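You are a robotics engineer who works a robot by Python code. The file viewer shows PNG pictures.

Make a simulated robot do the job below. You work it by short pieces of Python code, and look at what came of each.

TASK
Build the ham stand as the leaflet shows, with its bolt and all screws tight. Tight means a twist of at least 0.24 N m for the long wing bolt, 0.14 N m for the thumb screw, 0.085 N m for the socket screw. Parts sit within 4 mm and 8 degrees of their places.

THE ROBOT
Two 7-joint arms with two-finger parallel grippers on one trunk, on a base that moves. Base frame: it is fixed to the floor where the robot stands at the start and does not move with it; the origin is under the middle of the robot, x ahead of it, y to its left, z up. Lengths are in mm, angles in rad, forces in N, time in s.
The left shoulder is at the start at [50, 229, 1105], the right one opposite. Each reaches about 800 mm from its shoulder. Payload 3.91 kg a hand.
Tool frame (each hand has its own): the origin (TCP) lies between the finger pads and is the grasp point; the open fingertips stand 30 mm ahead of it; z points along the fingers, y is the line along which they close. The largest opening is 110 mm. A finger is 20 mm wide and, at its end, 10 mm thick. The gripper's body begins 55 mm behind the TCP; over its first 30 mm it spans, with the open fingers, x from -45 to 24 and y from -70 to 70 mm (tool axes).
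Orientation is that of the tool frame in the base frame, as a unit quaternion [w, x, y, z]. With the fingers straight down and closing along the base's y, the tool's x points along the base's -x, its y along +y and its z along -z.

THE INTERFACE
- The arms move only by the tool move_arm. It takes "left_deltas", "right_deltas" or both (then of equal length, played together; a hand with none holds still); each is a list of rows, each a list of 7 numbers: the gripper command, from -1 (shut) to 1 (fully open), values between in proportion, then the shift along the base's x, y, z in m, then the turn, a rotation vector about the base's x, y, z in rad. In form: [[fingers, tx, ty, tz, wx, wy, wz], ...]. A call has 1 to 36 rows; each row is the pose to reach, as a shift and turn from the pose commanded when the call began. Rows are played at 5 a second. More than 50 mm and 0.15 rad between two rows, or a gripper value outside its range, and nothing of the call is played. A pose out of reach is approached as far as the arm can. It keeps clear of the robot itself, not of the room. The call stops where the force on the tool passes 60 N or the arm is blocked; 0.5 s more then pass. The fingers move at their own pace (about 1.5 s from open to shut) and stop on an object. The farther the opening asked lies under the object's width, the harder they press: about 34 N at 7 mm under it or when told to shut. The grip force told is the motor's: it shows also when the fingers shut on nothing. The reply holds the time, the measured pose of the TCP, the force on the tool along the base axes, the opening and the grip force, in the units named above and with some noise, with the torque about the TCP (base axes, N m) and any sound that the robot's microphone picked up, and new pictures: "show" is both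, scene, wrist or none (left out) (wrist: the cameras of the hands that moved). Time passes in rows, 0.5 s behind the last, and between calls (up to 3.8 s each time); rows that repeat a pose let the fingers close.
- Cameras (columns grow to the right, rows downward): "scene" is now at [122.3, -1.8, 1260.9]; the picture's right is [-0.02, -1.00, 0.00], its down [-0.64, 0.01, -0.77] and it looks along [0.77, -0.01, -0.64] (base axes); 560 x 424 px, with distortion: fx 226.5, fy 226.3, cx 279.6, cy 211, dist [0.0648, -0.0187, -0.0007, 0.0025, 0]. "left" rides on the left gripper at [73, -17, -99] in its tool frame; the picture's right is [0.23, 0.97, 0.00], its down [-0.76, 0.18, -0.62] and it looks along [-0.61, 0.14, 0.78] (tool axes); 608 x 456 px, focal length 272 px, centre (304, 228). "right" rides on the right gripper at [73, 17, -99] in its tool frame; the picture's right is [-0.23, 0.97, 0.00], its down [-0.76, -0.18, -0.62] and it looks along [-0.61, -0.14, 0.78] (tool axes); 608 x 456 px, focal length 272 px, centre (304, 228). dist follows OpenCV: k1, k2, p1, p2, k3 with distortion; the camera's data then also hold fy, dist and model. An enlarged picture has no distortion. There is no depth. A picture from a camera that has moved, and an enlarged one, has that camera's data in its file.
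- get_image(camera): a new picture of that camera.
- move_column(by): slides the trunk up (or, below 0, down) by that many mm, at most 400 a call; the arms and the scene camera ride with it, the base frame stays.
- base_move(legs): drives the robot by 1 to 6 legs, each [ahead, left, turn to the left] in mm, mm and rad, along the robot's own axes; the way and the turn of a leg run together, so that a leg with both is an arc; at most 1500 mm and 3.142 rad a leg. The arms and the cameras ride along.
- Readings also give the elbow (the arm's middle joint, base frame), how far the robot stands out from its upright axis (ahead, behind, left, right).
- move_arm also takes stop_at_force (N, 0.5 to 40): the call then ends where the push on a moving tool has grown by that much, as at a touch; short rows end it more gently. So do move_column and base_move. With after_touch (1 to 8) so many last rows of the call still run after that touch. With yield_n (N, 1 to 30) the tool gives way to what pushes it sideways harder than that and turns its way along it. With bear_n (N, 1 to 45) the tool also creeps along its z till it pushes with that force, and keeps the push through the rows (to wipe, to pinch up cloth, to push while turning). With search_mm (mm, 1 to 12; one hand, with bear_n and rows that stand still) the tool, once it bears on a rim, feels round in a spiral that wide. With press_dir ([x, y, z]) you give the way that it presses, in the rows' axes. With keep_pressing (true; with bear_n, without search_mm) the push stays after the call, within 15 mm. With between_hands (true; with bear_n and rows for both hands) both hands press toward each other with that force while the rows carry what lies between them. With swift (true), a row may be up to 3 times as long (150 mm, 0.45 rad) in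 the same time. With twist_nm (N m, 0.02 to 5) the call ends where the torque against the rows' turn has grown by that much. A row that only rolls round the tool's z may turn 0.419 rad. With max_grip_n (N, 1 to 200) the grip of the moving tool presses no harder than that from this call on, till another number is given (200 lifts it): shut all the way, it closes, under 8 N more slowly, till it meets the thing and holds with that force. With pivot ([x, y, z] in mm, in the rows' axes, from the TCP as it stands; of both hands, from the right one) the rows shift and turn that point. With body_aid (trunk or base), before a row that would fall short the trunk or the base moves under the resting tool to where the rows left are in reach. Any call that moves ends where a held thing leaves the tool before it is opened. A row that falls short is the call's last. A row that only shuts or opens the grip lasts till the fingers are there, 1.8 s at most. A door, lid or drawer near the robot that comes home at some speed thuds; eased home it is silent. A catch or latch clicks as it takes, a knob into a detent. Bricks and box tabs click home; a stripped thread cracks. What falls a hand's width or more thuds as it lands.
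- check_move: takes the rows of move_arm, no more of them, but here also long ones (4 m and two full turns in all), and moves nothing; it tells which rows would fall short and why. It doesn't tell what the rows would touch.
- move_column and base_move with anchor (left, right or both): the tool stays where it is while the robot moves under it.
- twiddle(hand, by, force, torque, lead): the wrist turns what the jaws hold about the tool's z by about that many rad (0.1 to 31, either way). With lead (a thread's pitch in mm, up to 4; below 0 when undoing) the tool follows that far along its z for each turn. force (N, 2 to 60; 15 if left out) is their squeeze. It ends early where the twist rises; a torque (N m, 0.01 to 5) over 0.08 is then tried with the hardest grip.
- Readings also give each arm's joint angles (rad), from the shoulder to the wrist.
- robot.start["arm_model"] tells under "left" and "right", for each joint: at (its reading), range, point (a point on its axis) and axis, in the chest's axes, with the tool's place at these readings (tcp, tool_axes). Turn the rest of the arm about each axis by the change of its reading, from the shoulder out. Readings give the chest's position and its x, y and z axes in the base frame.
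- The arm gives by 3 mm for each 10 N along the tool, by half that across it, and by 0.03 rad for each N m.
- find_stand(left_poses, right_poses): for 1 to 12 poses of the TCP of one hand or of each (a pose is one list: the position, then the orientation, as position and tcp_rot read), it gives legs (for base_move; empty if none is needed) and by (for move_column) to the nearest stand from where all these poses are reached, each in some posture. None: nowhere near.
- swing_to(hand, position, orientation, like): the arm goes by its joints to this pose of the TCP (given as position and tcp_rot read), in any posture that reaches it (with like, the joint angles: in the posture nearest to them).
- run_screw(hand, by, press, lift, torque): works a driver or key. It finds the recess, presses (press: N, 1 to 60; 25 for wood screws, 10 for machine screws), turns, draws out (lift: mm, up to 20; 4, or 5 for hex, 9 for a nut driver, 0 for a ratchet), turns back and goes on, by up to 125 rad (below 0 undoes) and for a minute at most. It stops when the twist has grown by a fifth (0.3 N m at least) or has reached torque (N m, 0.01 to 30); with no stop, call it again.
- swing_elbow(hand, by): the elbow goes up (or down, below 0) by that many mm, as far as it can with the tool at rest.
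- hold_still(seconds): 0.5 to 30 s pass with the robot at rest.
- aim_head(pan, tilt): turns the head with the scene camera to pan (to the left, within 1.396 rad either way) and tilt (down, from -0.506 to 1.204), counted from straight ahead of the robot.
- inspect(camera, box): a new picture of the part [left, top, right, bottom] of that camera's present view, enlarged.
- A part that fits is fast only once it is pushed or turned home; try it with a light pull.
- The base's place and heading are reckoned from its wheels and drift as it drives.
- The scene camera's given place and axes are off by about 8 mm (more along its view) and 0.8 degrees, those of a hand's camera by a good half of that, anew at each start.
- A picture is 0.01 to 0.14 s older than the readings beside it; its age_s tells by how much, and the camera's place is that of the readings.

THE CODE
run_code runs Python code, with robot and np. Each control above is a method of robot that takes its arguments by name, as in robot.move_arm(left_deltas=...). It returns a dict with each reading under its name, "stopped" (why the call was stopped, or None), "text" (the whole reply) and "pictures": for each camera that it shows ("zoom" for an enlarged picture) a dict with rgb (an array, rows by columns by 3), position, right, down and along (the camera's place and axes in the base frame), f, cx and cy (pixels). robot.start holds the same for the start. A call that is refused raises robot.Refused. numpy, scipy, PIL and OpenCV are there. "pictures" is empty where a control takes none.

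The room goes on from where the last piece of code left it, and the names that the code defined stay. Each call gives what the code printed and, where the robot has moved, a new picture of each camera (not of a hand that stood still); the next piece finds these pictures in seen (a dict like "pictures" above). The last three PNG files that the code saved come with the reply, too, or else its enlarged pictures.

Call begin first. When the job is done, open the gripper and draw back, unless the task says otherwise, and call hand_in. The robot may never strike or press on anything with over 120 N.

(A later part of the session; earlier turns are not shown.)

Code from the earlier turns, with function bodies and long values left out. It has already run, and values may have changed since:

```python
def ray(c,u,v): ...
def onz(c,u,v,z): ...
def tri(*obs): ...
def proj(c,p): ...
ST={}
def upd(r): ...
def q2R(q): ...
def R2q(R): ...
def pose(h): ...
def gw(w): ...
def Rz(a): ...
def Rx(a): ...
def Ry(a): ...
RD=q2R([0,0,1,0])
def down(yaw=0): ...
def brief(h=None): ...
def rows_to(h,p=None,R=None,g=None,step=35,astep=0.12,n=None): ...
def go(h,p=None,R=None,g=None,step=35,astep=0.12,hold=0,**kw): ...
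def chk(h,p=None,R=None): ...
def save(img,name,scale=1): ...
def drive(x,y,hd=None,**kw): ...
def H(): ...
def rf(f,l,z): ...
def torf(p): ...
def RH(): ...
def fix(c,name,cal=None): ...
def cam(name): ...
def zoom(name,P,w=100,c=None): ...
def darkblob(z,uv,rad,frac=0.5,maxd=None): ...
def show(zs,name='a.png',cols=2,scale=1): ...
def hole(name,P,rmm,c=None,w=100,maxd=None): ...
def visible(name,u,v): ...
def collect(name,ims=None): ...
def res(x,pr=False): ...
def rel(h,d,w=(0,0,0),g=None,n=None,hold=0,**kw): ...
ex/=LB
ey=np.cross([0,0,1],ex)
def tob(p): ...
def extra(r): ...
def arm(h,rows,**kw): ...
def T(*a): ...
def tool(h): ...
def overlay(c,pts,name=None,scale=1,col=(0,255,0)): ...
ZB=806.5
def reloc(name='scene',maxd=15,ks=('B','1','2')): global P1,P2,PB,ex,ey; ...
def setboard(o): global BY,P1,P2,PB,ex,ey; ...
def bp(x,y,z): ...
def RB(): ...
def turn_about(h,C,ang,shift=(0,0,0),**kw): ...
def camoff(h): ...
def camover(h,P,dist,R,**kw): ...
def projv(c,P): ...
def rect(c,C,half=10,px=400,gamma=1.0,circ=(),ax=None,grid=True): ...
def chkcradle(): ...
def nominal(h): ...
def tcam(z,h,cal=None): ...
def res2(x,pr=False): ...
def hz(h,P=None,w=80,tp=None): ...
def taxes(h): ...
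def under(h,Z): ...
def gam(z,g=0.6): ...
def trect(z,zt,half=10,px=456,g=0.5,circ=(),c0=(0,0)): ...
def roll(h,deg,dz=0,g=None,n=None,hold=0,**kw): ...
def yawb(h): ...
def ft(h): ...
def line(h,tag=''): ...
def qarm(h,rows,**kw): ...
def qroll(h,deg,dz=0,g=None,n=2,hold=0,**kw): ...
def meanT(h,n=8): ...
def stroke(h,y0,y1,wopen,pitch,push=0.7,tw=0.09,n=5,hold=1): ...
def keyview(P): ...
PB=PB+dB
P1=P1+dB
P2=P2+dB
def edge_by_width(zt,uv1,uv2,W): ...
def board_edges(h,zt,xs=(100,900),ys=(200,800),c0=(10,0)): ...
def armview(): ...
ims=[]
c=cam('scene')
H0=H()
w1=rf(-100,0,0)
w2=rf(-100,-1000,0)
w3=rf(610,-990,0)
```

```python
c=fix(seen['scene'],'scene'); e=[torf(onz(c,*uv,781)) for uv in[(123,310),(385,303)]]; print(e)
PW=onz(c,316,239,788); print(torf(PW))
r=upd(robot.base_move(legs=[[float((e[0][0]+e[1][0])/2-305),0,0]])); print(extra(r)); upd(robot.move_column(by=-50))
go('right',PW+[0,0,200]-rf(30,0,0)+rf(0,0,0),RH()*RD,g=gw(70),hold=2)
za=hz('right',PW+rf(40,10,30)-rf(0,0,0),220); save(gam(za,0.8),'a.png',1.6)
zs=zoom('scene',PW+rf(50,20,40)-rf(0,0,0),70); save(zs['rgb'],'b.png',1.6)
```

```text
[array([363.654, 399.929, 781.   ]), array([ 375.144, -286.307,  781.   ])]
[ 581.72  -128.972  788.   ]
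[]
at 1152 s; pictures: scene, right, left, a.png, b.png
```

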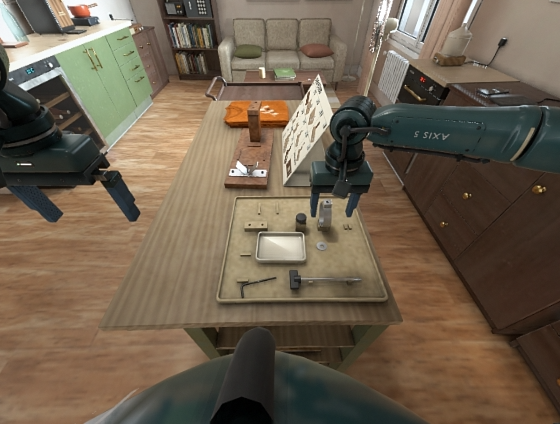

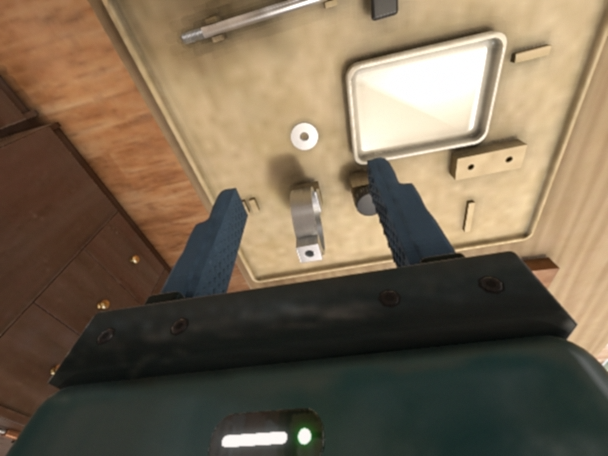

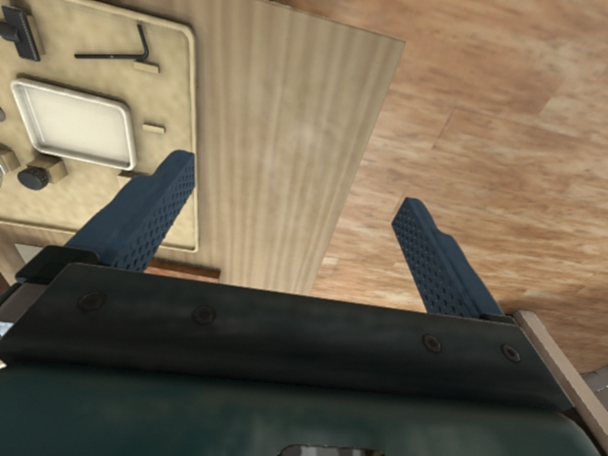

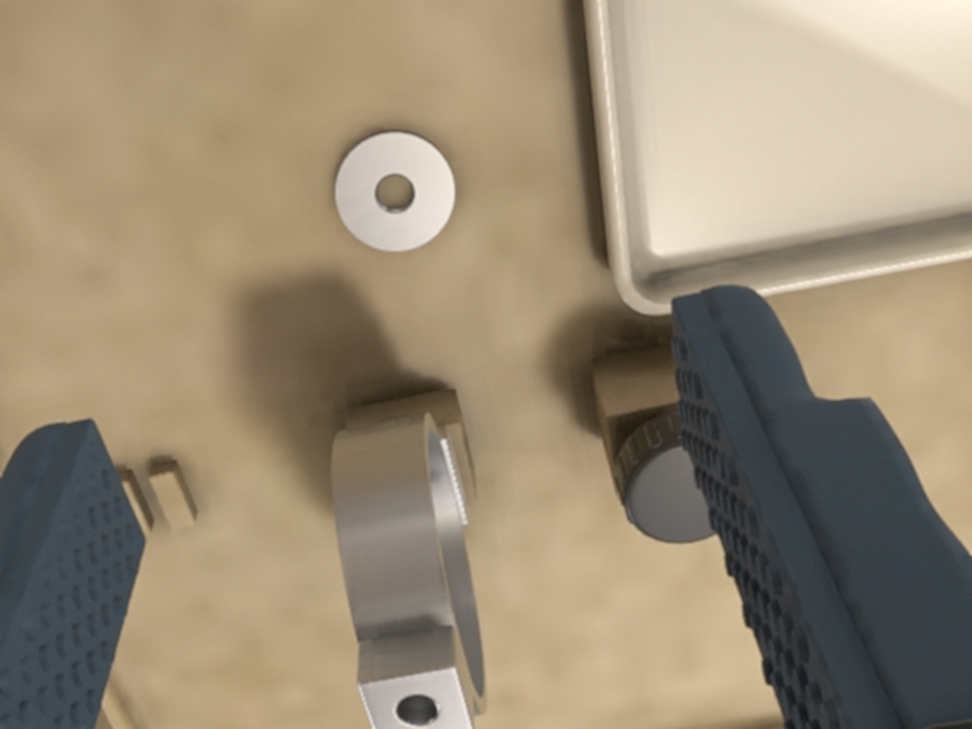

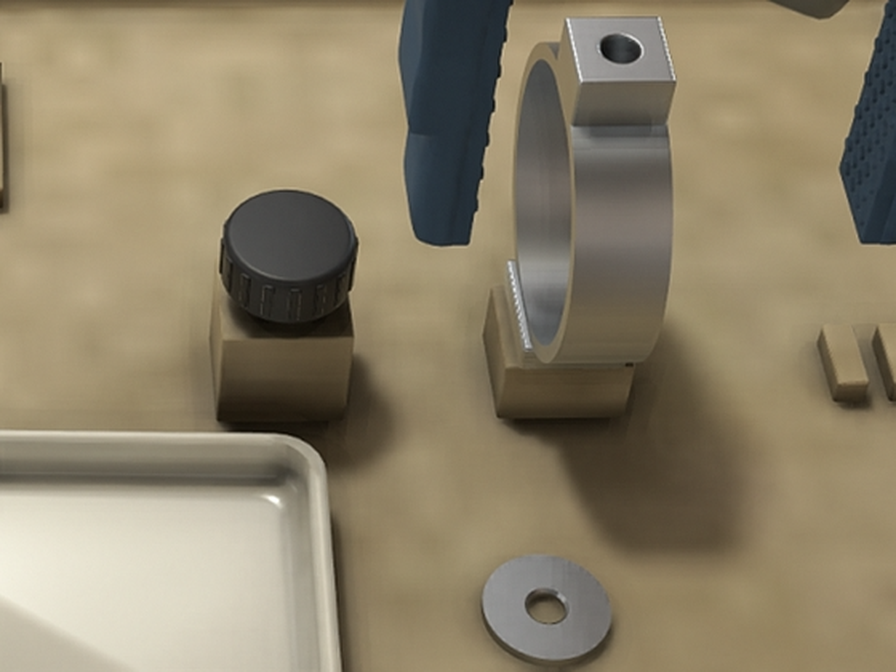

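```python
M={}
for k,(p,q) in {'washer':((395,192),(546,605)),'ring':((419,710),(621,48)),'thumb':((678,493),(290,235))}.items():
    P,e=T((za,1.6,p),(zs,1.6,q)); M[k]=P; print(k,torf(P),e)
print('washer dia',np.linalg.norm(onz(za,335/1.6,192/1.6,788)-onz(za,456/1.6,192/1.6,788)),np.linalg.norm(onz(za,376/1.6,192/1.6,788)-onz(za,414/1.6,192/1.6,788)))
print('ring near edge',torf(onz(za,385/1.6,423/1.6,M['ring'][2]-52)))
print('drip tray edge',torf(onz(za,600/1.6,192/1.6,800)))
```

```text
washer [ 517.753 -134.949  782.816] [0.869 0.869]
ring [ 602.895 -149.747  883.904] [0.141 0.141]
thumb [598.568 -77.086 824.111] [1.016 1.016]
washer dia 30.51918324762727 9.584522976435384
ring near edge [ 555.004 -147.028  831.904]
drip tray edge [522.452 -86.004 800.   ]
at 1152 s; pictures: none, as the robot has not moved
```

```python
PW=onz(za,395/1.6,192/1.6,788.5)
p0=PW+rf(-2,0,0)-rf(0,0,0)
go('right',np.r_[p0[:2],900],RH()*RD,g=gw(40),hold=1); go('right',np.r_[p0[:2],832],step=20,stop_at_force=3,hold=1); brief('right')
z=hz('right',tp=[0,0,43],w=140); zt=pose('right')[0][2]-788.5
zs=zoom('scene',PW+[0,0,50],80)
show([trect(z,zt,25,420,0.8,[(0,0,15)]),gam(zs,0.7)])
```

```text
right p [623.4 130.8 832.6] z [ 0.    -0.003 -1.   ] y [ 0.992  0.126 -0.   ] open 40.1 gf 0.0 F [-0.5, 0.1, 0.2] T [0.0, 0.0, 0.01]
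at 1157 s; pictures: scene, right, a.png
```

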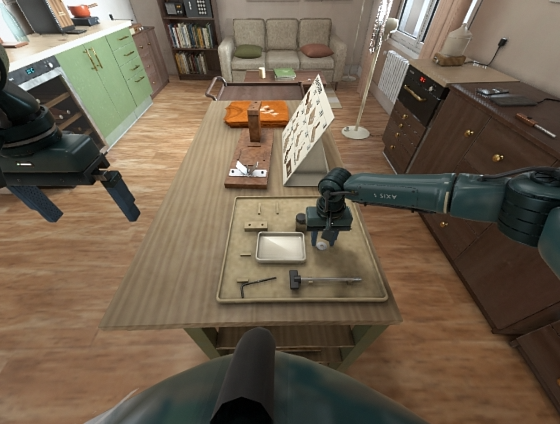

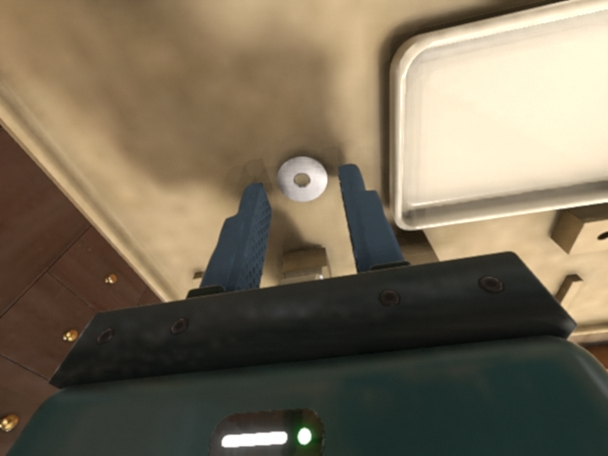

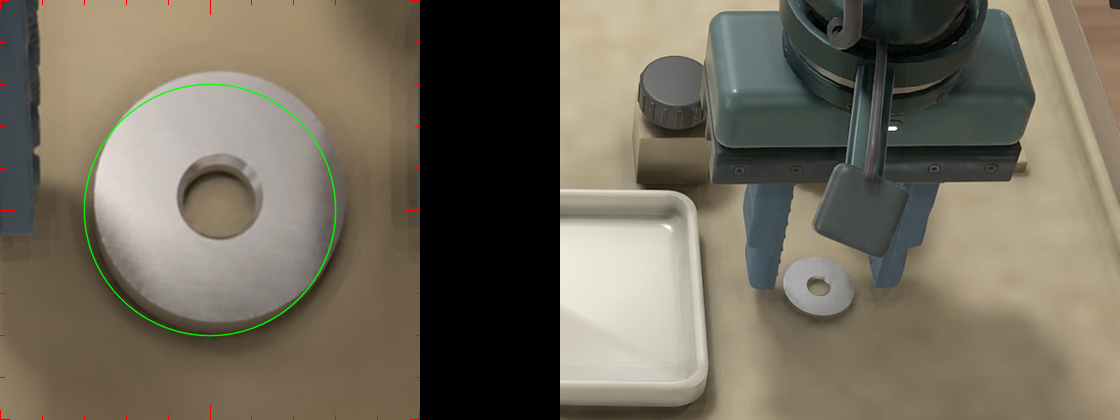

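```python
a,b=taxes('right'); rel('right',1.2*a+[0,0,-6],n=3,stop_at_force=2.5)
r=rel('right',[0,0,-14],n=28,stop_at_force=2.5); brief('right'); ZWG=pose('right')[0][2]
if ZWG<818:
    rel('right',[0,0,0],g=gw(33),hold=1); rel('right',[0,0,0],g=-1,hold=2,max_grip_n=15); brief('right')
    z0=hz('right',tp=[0,0,28],w=140)
    rel('right',-b*12+[0,0,10],n=3); rel('right',-b*20+[0,0,40],n=3,hold=1); brief('right')
    z=hz('right',tp=[0,0,28],w=140)
    show([trect(z0,27.5,25,420,0.8,[(0,0,15)]),trect(z,27.5,25,420,0.8,[(0,0,15)])])
```

```text
>> ["stopped in row 23 (right hand): the force on the tool changed by as much as was asked; the commanded pose now lies on the row's line, as far along as the tool got"]
STOP: stopped in row 23 (right hand): the force on the tool changed by as much as was asked; the commanded pose now lies on the row's line, as far along as the tool got
right p [623.1 129.5 817.1] z [ 0.    -0.003 -1.   ] y [ 0.992  0.126 -0.   ] open 40.1 gf 0.1 F [0.4, 0.7, -0.1] T [0.02, 0.0, 0.01]
STOPPED stopped in row 23 (right hand): the force on the tool changed by as much as was asked; the commanded pose now lies on the row's line, as far along as the tool got
right p [623.1 129.5 817.3] z [ 0.    -0.003 -1.   ] y [ 0.992  0.126 -0.   ] open 28.6 gf 12.2 F [-0.5, 0.5, -0.1] T [-0.03, 0.03, -0.01]
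right p [620.1 161.3 866. ] z [ 0.    -0.003 -1.   ] y [ 0.992  0.126 -0.   ] open 28.6 gf 12.6 F [0.2, 0.1, -0.4] T [-0.02, 0.02, -0.01]
at 1168 s; pictures: scene, right, a.png
```

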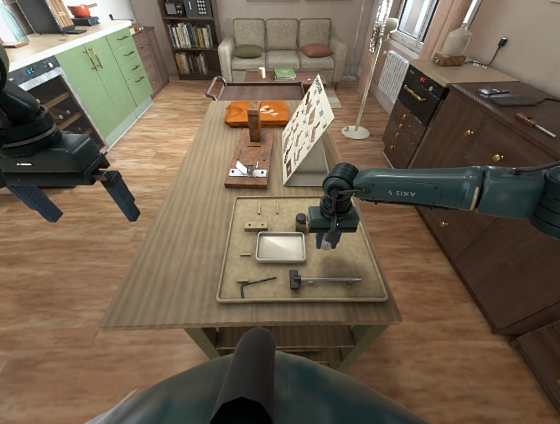

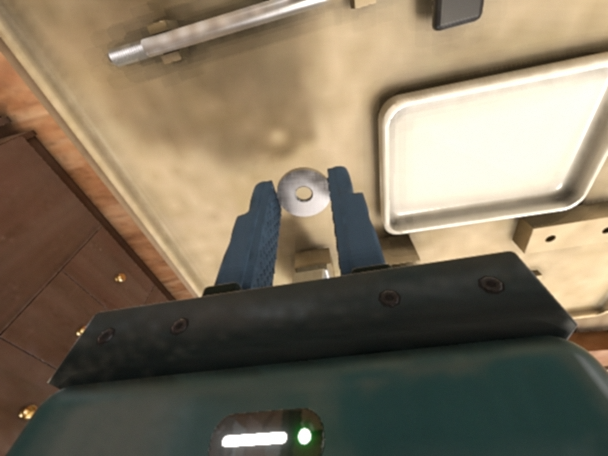

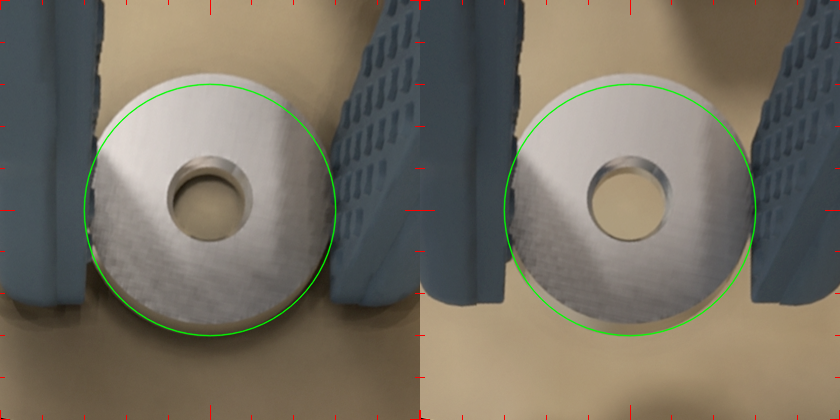

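```python
rel('right',[0,0,60],n=3)
PBo=rf(400,-140,800)
go('right',rf(400,-190,960),RH()*RD,hold=2); za=hz('right',PBo,330)
zs=zoom('scene',PBo,100)
go('right',rf(470,-60,960),RH()*Rz(-20)*Ry(15)*RD,hold=2); zb_=hz('right',PBo,330)
save(gam(za,0.8),'a.png',1.8); save(gam(zs,0.8),'b.png',1.8); save(gam(zb_,0.8),'c.png',1.8)
```

```text
at 1171 s; pictures: scene, right, a.png, b.png, c.png
```

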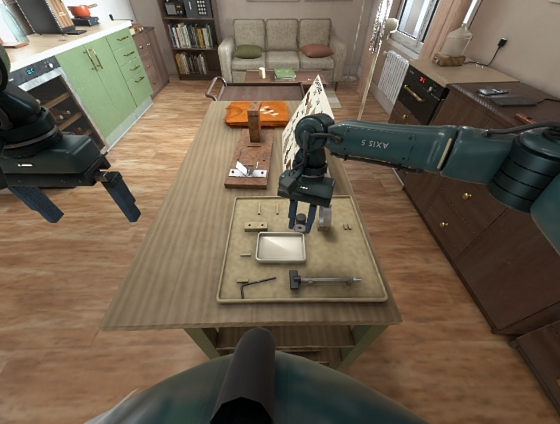

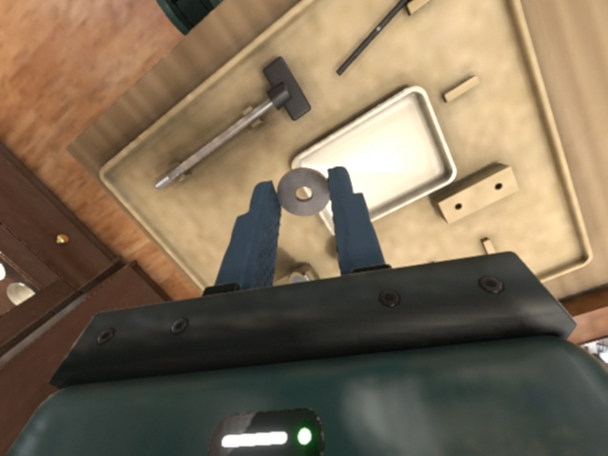

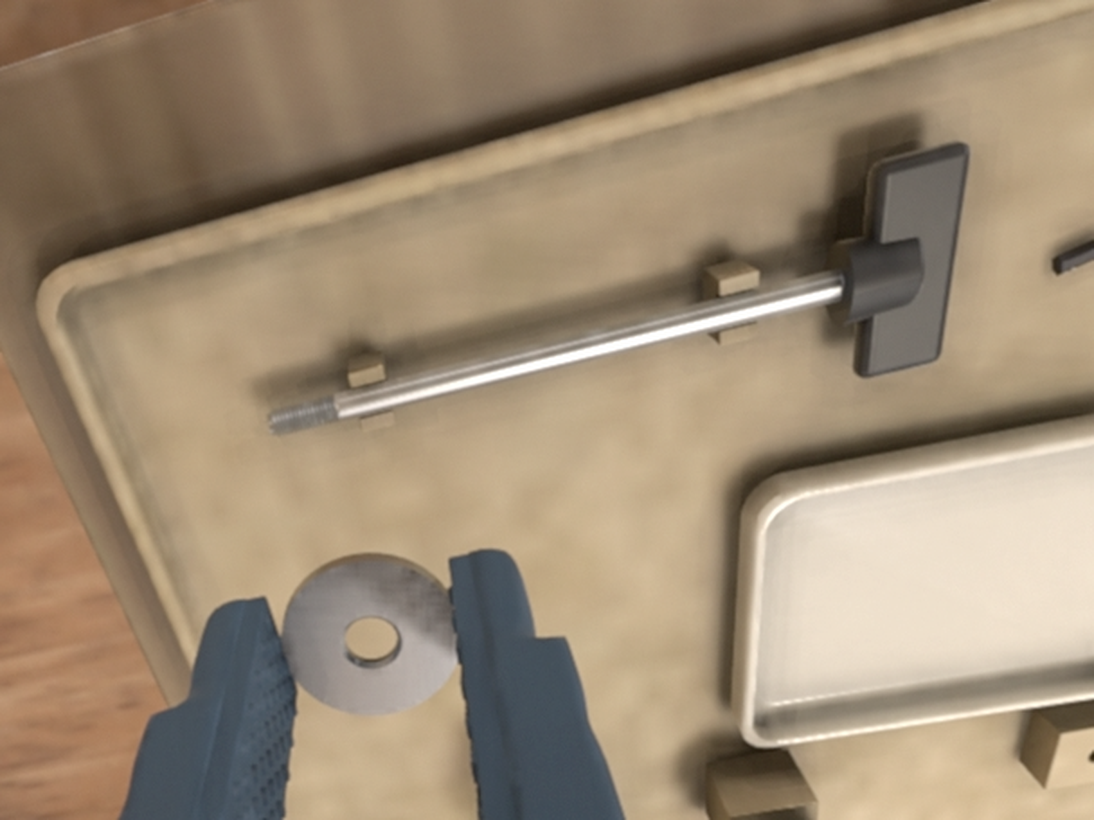

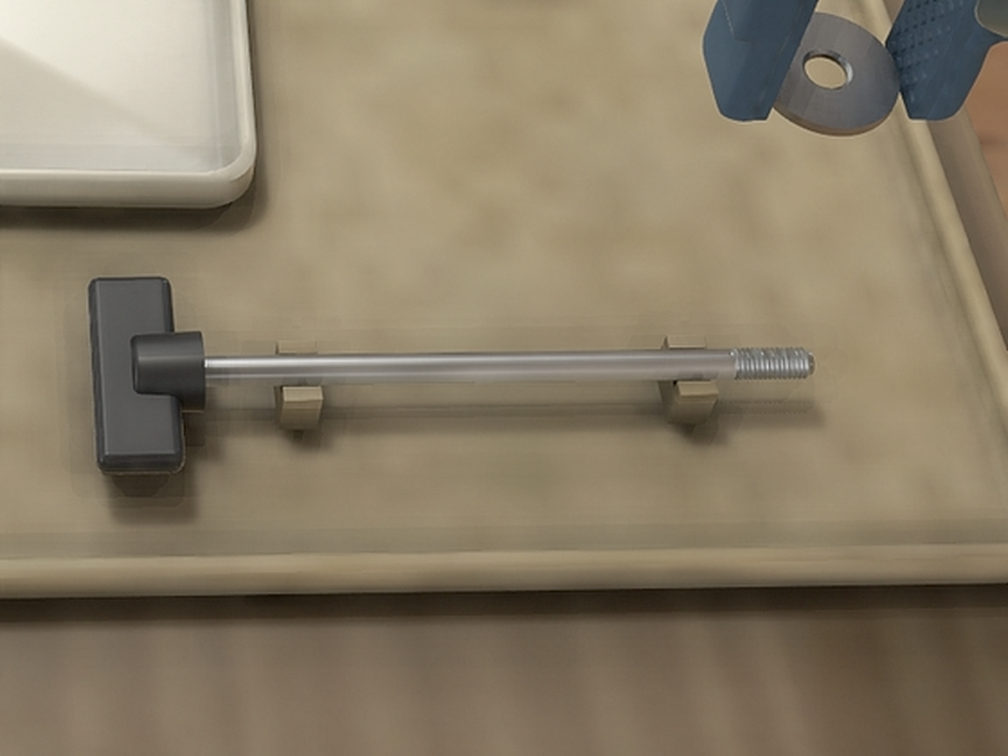

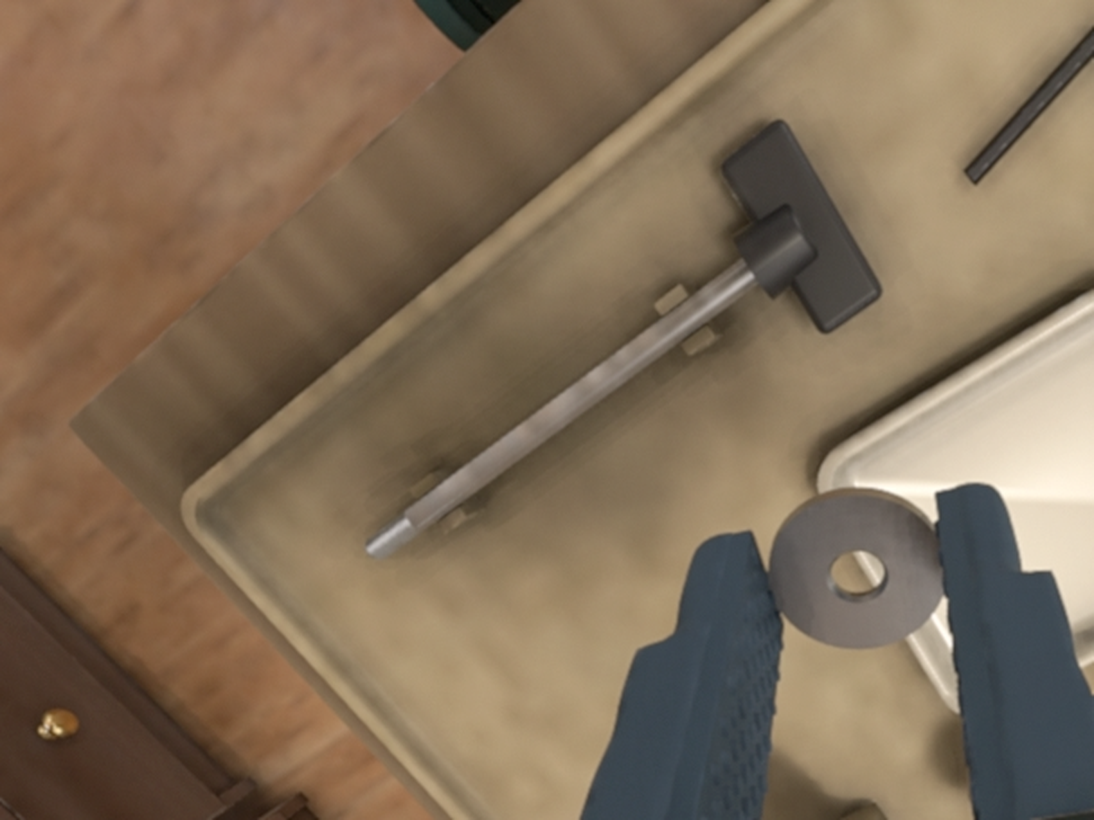

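```python
pts={'tip':[(270,424),(814,362),(369,551)],'neck':[(843,285),(205,371),(746,272)],'wNT':[(967,145),(98,461),(780,120)],'wFT':[(937,360),(92,278),(881,292)],'wFB':[(862,377),(169,277),(826,332)],'wNB':[(884,166),(180,459),(723,165)]}
M={}
for k,o in pts.items():
    p,e=T(*[(c,1.8,uv) for c,uv in zip((za,zs,zb_),o) if uv]); M[k]=p; print(k,torf(p),e)
go('right',rf(380,-260,1080),RH()*RD)
c=cam('scene'); e=[torf(onz(c,*uv,781)) for uv in[(100,331),(402,322)]]; print(e)
upd(robot.move_column(by=float(1240-ST['chest position'][2])))
H1=H(); Lc=e[0][1]
w1=rf(-80,0,0); w2=rf(-80,Lc+340,0); w3=rf(e[0][0]+1010,Lc+330,0)
drive(*w1[:2]); drive(*w2[:2]); drive(*w2[:2],H1-np.pi/2+0.02); drive(*w3[:2])
r=upd(robot.aim_head(pan=0,tilt=0.8)); brief('right')
```

```text
tip [ 402.527 -218.312  801.919] [0.678 1.219 0.571]
neck [401.214 -63.987 802.427] [0.422 2.041 2.279]
wNT [376.886 -36.178 800.861] [0.632 2.174 1.63 ]
wFT [426.655 -35.976 801.847] [0.557 1.587 1.168]
wFB [426.963 -55.435 801.676] [0.47  0.93  0.563]
wNB [376.939 -55.594 801.718] [0.556 1.437 0.959]
[array([295.843, 395.415, 781.   ]), array([ 308.827, -288.651,  781.   ])]
drive None [687.7, 738.7, -1.444]
drive None [1434.6, 816.2, -1.444]
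drive None [1413.1, 823.4, -2.962]
drive None [1581.5, -579.1, -2.965]
right p [1154.9 -387.5 1126.7] z [ 0.001 -0.006 -1.   ] y [ 0.181 -0.983  0.006] open 28.5 gf 11.7 F [-1.0, 0.7, -0.2] T [-0.03, -0.03, 0.0]
at 1200 s; pictures: scene, right, left
```

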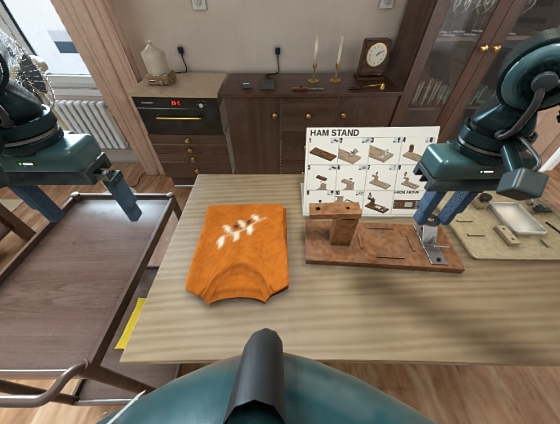

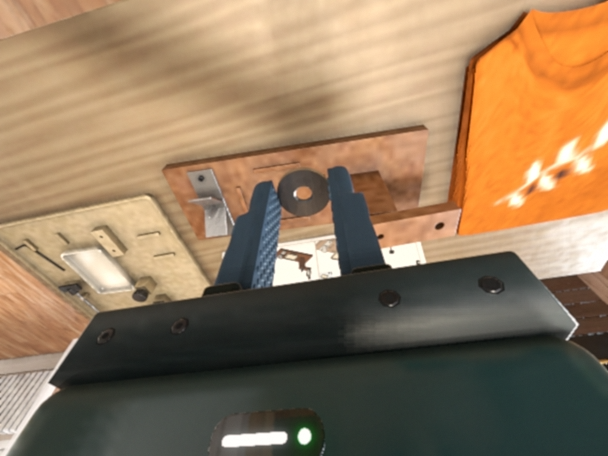

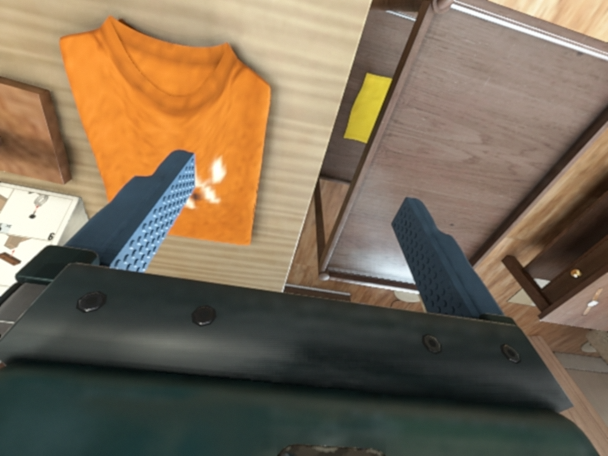

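```python
c=fix(seen['scene'],'scene'); e=[torf(onz(c,*uv,781)) for uv in[(120,363),(555,366)]]; print(e)
r=upd(robot.base_move(legs=[[0,-110,0],[float((e[0][0]+e[1][0])/2-207),0,0]])); print(extra(r)); upd(robot.move_column(by=-30))
cL=onz(c,306,259,ZB); cR=onz(c,465,266,ZB); print(np.linalg.norm(cL-cR))
def board_from_corners(cL,cR):
    global PB,P1,P2,ex,ey,BY
    ex=(cR-cL)/np.linalg.norm(cR-cL); ey=np.cross([0,0,1],ex); BY=np.degrees(np.arctan2(ex[1],ex[0]))+90
    PB=cR-333.2*ex+80*ey; P1=PB+270.6*ex-58*ey; P2=PB+270.5*ex+58*ey
    print('len',np.linalg.norm(cR-cL),'yaw',(BY-np.degrees(H())+180)%360-180,torf(PB))
board_from_corners(cL,cR)
c=cam('scene'); z1=zoom('scene',cL,50,c); z2=zoom('scene',cR,50,c); z3=zoom('scene',bp(-25,0,140),70,c)
show([rect(z1,cL,20,400,0.8),rect(z2,cR,20,400,0.8),z3['rgb']],cols=3,scale=0.8)
```

```text
[array([247.451, 344.723, 781.   ]), array([ 247.14 , -605.209,  781.   ])]
[]
443.50223107124754
len 443.50223107124754 yaw -3.171386700454377 [522.144 -97.976 806.5  ]
at 1204 s; pictures: scene, right, left, a.png
```

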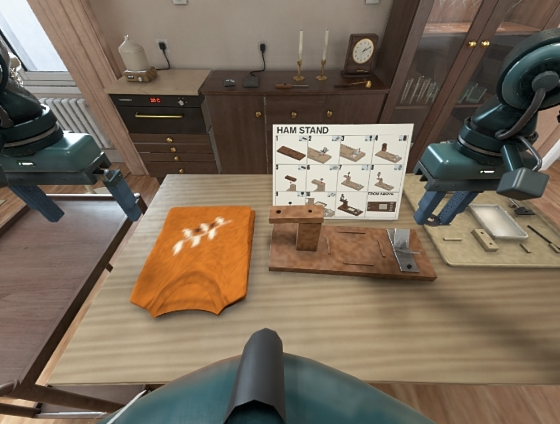

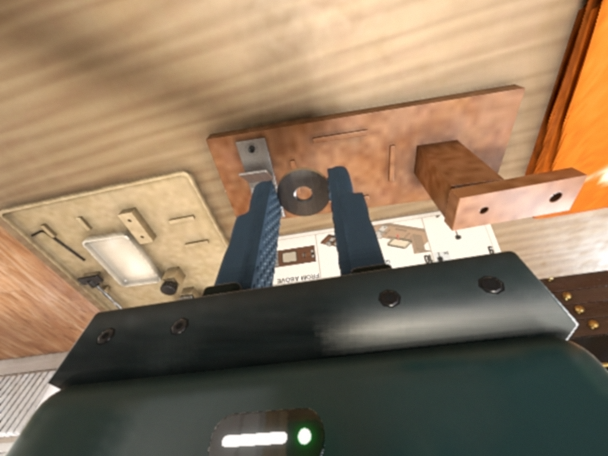

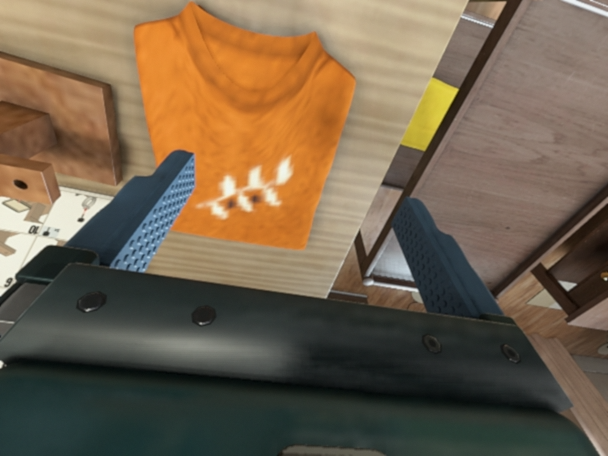

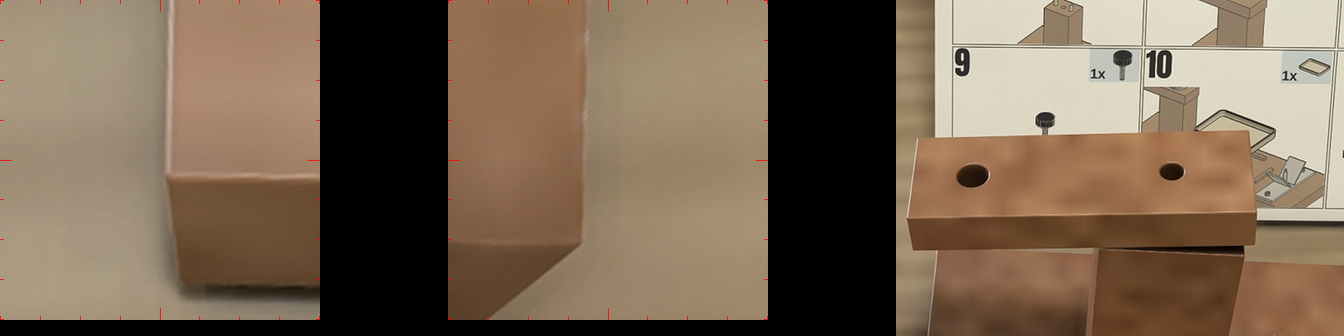

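```python
board_from_corners(cL+0.9*ex-1.9*ey,cR-3.2*ex-10.4*ey)
ZA=ZB+1.5+140
print(tob(onz(z3,(1172/0.8-1120),171/0.8,ZA+1)))
R=RB()*RD
go('right',bp(0,0,260),R); go('right',np.r_[PB[:2],ZA+2.5+30+14],R,hold=2); brief('right')
z=hz('right',tp=[0,0,38],w=140); zt=pose('right')[0][2]-ZA-2.5
show([trect(z,zt,30,456,0.8,[(0,0,4.75)]),trect(z,27.5,30,456,0.8,[(0,0,15)])])
```

```text
len 439.48443734720576 yaw -4.279604540128048 [518.268 -96.169 806.5  ]
[ -3.102   0.5   142.5  ]
right p [ 988.1 -480.9  994. ] z [-0.     0.002 -1.   ] y [ 0.118 -0.993 -0.002] open 28.5 gf 12.7 F [0.5, 0.2, 0.2] T [-0.03, -0.01, 0.03]
at 1207 s; pictures: scene, right, a.png
```

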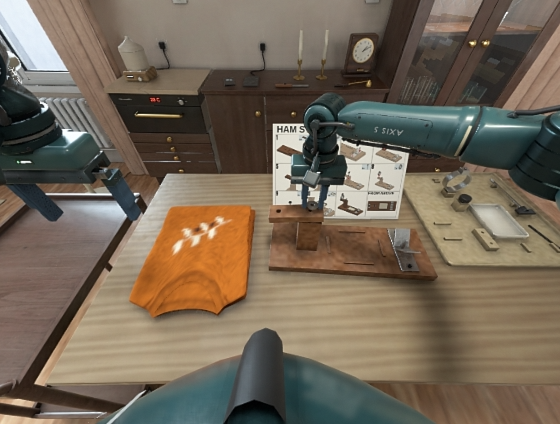

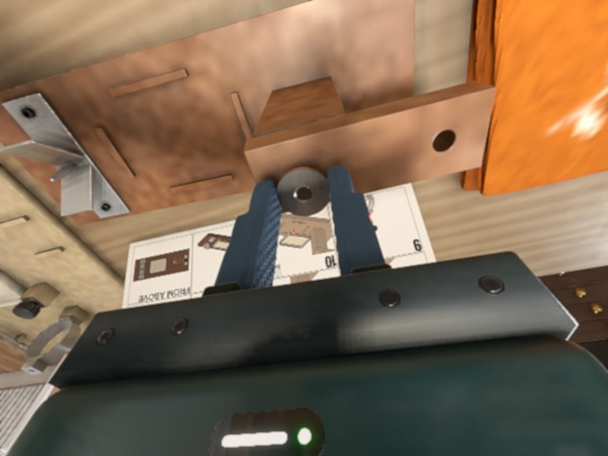

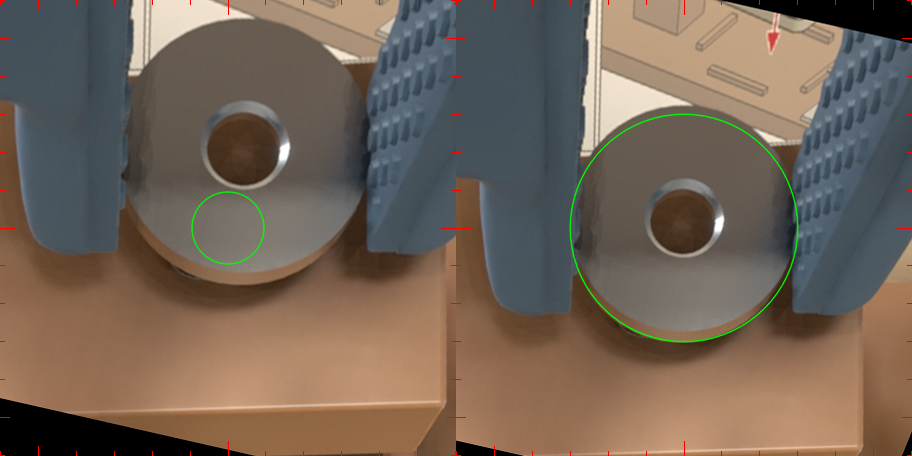

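```python
a,b=taxes('right'); rel('right',-0.4*a-2.1*b+[0,0,-6],n=3,stop_at_force=3)
r=rel('right',[0,0,-16],n=32,stop_at_force=3); brief('right')
z=hz('right',tp=[0,0,30],w=70); zs=zoom('scene',bp(-10,-10,135),60)
show([trect(z,30,8,420,0.6),trect(z,27.5,8,420,0.6),zs['rgb']],cols=3,scale=0.8)
```

```text
>> ["stopped in row 27 (right hand): the force on the tool changed by as much as was asked; the commanded pose now lies on the row's line, as far along as the tool got"]
STOP: stopped in row 27 (right hand): the force on the tool changed by as much as was asked; the commanded pose now lies on the row's line, as far along as the tool got
right p [ 991.  -481.7  978.4] z [-0.     0.002 -1.   ] y [ 0.118 -0.993 -0.002] open 28.5 gf 12.6 F [0.3, 0.1, 1.2] T [0.0, -0.01, 0.0]
STOPPED stopped in row 27 (right hand): the force on the tool changed by as much as was asked; the commanded pose now lies on the row's line, as far along as the tool got
at 1213 s; pictures: scene, right, a.png
```

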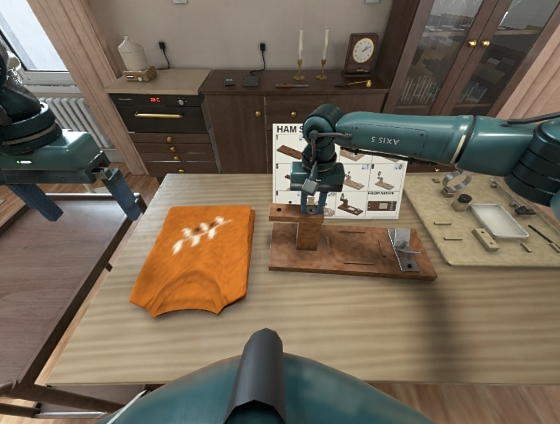

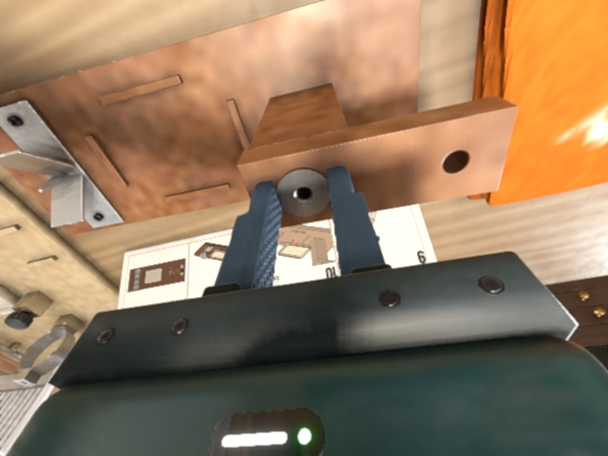

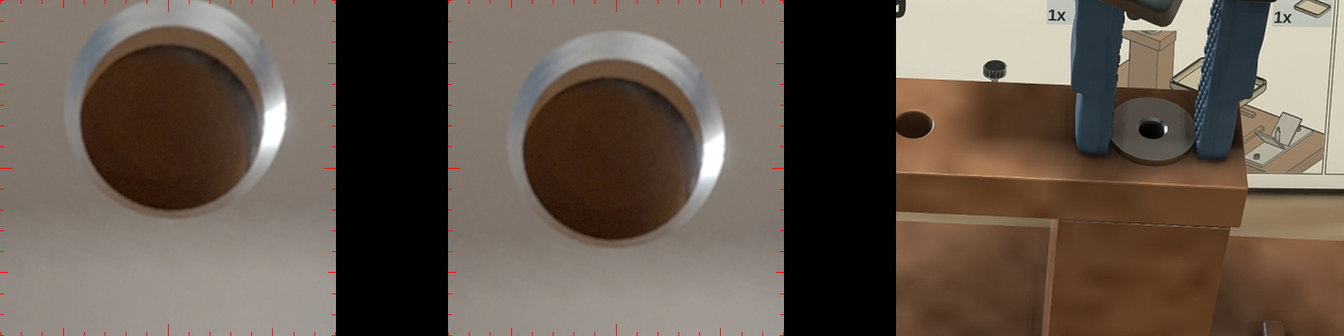

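```python
z=hz('right',tp=[0,-5,30],w=160)
show([trect(z,30.2,35,700,0.7,[(0,1.3,15),(0,1.3,4.7)])])
```

```text
at 1213 s; pictures: a.png
```

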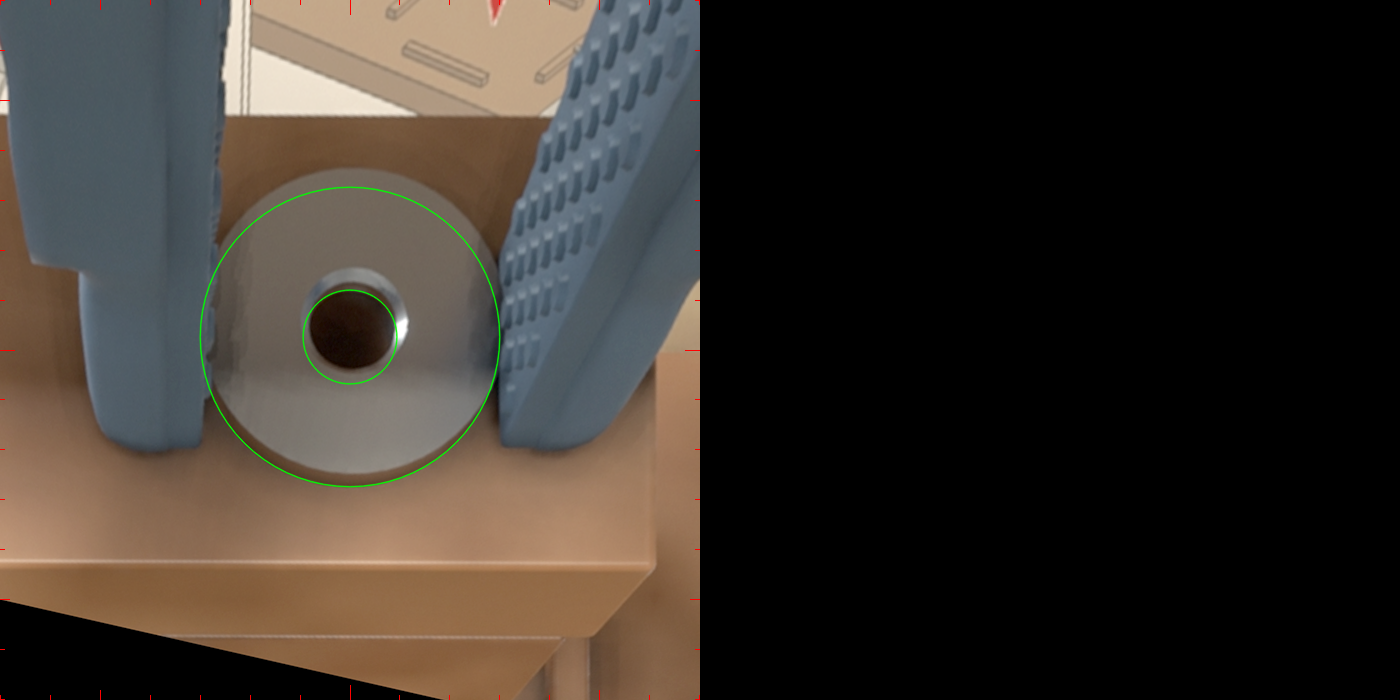

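```python
rel('right',[0,0,0],g=gw(35),hold=2,max_grip_n=200); rel('right',[0,0,10],n=12); rel('right',[0,0,30],n=3,g=gw(70))
CO={h:tcam(dict(f=272.,cx=304.,cy=228.),h)['position'] for h in('left','right')}
camover('right',bp(0,0,142),190,RB()*Ry(10)*RD); brief('right')
z=hz('right',bp(0,0,145),80); print(tob(z['position']))
zs=zoom('scene',bp(-10,-10,135),60); zW=zs
show([rect(z,bp(0,0,146),18,420,0.6),zs['rgb']],cols=2)
```

```text
right p [ 929.4 -468.5 1026.5] z [ 0.173  0.016 -0.985] y [ 0.114 -0.993  0.004] open 69.5 gf 0.0 F [-0.3, 0.3, 0.5] T [-0.02, 0.0, 0.04]
[  2.544   1.179 332.061]
at 1219 s; pictures: scene, right, a.png
```

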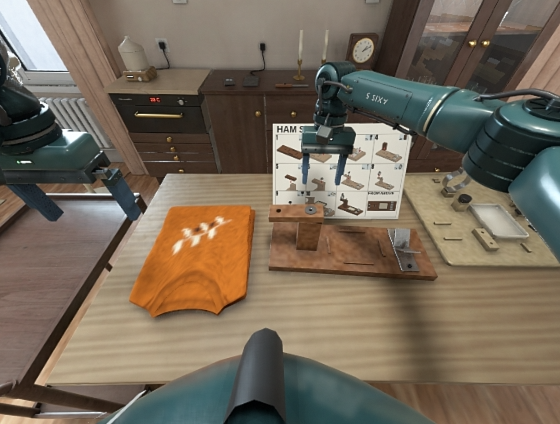

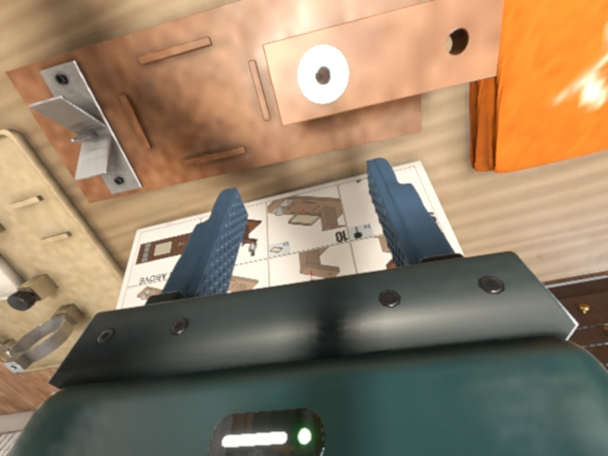

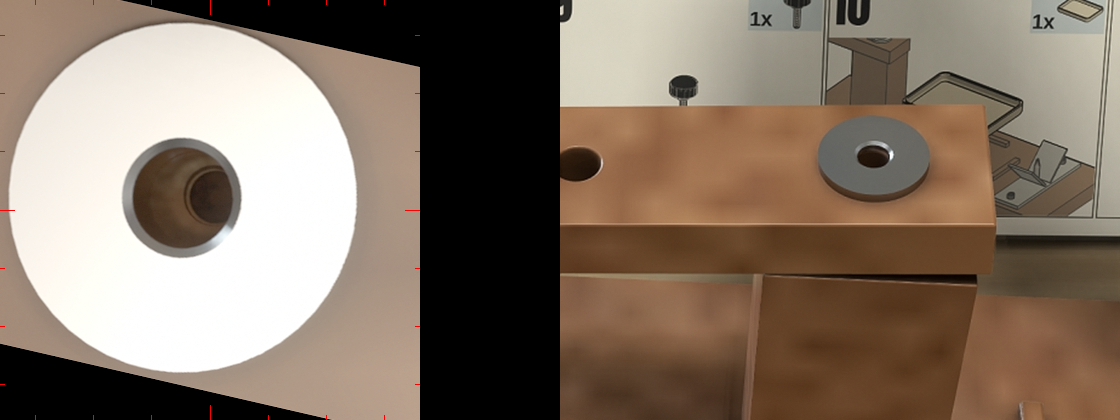

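```python
go('right',rf(400,-230,1100),RH()*RD,g=gw(70))
r=upd(robot.base_move(legs=[[0,-590,0]])); print(extra(r),ST['robot x, y, heading'])
roll('right',-180,n=14)
Rb=RH()*Ry(-45)*Rz(180)*RD
chk('right',rf(620,-229,900),Rb)
go('right',rf(620,-229,900),Rb,hold=2); brief('right'); print(ST['right_joint angles'])
PH=rf(660,-229,800)
za=hz('right',PH+rf(30,0,0)-rf(0,0,0),260); zs=zoom('scene',PH,90)
save(gam(za,0.8),'a.png',1.5)
```

```text
[] [1405.9, 114.2, -2.951]
every row is in reach
right p [753.7 222.4 900.4] z [-0.692 -0.136 -0.709] y [-0.194  0.981  0.   ] open 69.5 gf 0.0 F [0.4, 0.3, 0.1] T [0.0, 0.01, 0.0]
[1.419, 0.742, -1.897, 1.555, -2.552, 0.773, 1.381]
at 1233 s; pictures: scene, right, left, a.png
```

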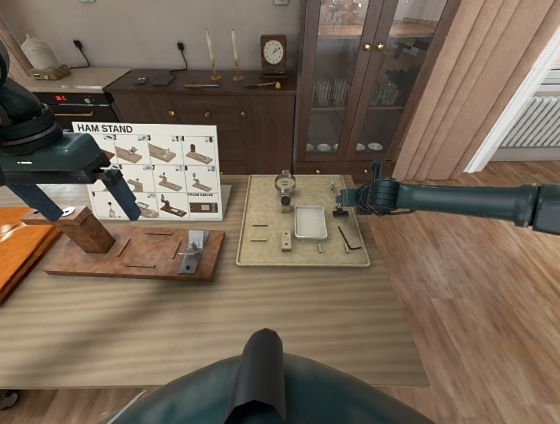

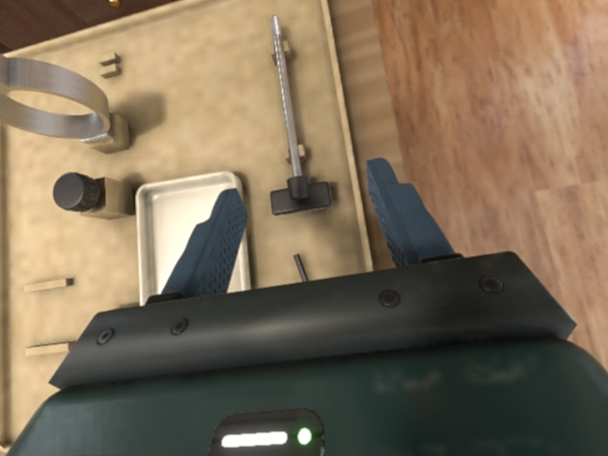

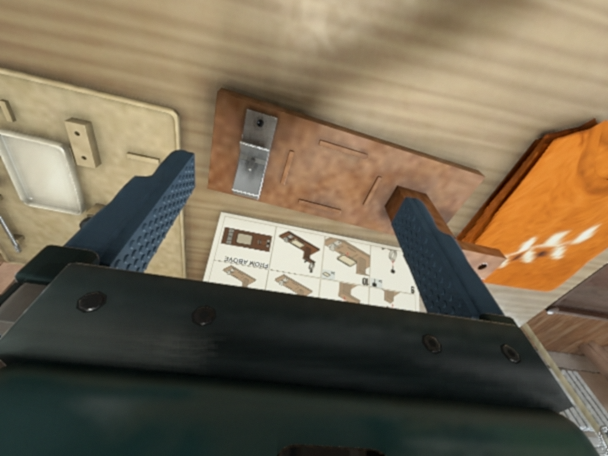

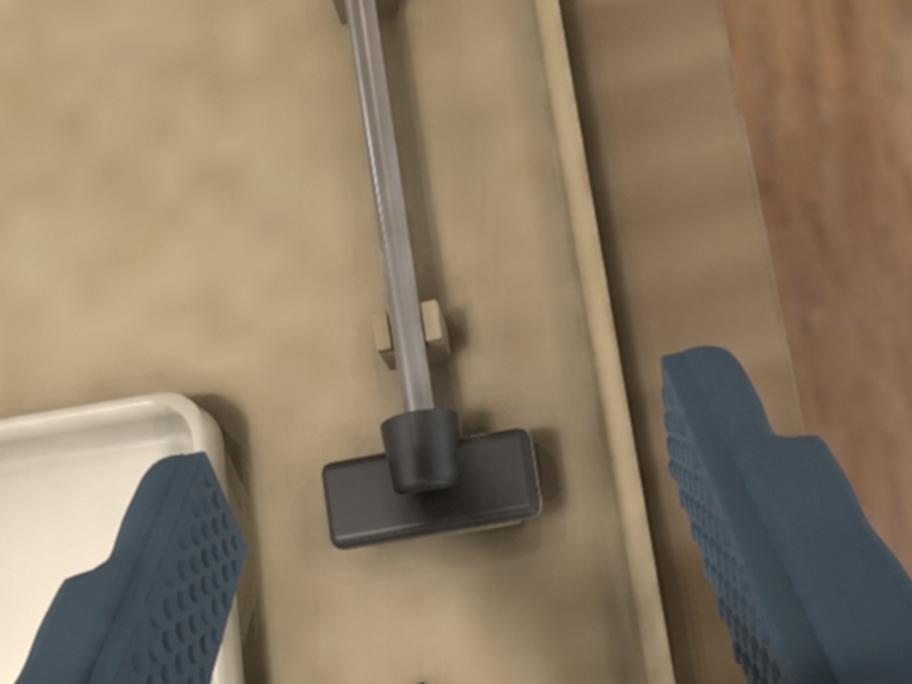

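```python
W=[onz(za,u/1.5,v/1.5,803) for u,v in[(322,466),(529,430),(541,513),(334,548)]]; WC=np.mean(W,0); print([torf(w) for w in W],torf(WC))
zf=hz('right',tp=[60,0,100],w=330)
cfull=dict(zf); 
base=tcam(dict(f=272.,cx=304.,cy=228.),'right'); p,R=pose('right')
def wfull(h):
    t=tcam(dict(f=272.,cx=304.,cy=228.),h); p,R=pose(h); z=dict(t); z['position']=p+R.apply(t['position'])
    for k in('right','down','along'): z[k]=R.apply(t[k])
    return z
cf=wfull('right'); tip=onz(cf,274.5,16,800); u=tip-onz(za,419/1.5,410/1.5,800); print(np.linalg.norm(u)); u/=np.linalg.norm(u); by=np.degrees(np.arctan2(u[1],u[0])); print(by-np.degrees(H()))
print('rim',torf(onz(za,615/1.5,480/1.5,794)),'drip',torf(onz(za,232/1.5,520/1.5,800)))
Rb=Rz(by)*Ry(-45)*Rz(180)*RD; WC[2]=799.5; PGb=WC-Rb.apply([-2,0,21])
go('right',PGb+Rb.apply([0,0,-45]),Rb,g=gw(62),hold=1,step=25); go('right',PGb+Rb.apply([0,0,-12]),Rb,step=10,hold=2,stop_at_force=4); brief('right')
z=hz('right',tp=[0,0,33],w=220); t=tool('right')
save(overlay(z,[t([-2,0,33])+[0,0,3.5],t([-2,25.5,33])+[0,0,3.5],t([-2,-25.5,33])+[0,0,3.5]]),'a.png',1.2)
```

```text
[array([ 665.13 , -191.565,  803.   ]), array([ 664.111, -242.703,  803.   ]), array([ 643.913, -242.232,  803.   ]), array([ 644.522, -191.654,  803.   ])] [ 654.419 -217.038  803.   ]
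153.96080848332636
-0.6470774003288966
rim [ 650.327 -260.909  794.   ] drip [ 656.748 -165.929  800.   ]
right p [743.9 208.  823.7] z [-0.694 -0.124 -0.709] y [-0.175  0.985 -0.001] open 62.6 gf 0.0 F [-0.3, 0.1, -0.1] T [0.0, -0.01, 0.0]
at 1235 s; pictures: scene, right, a.png
```

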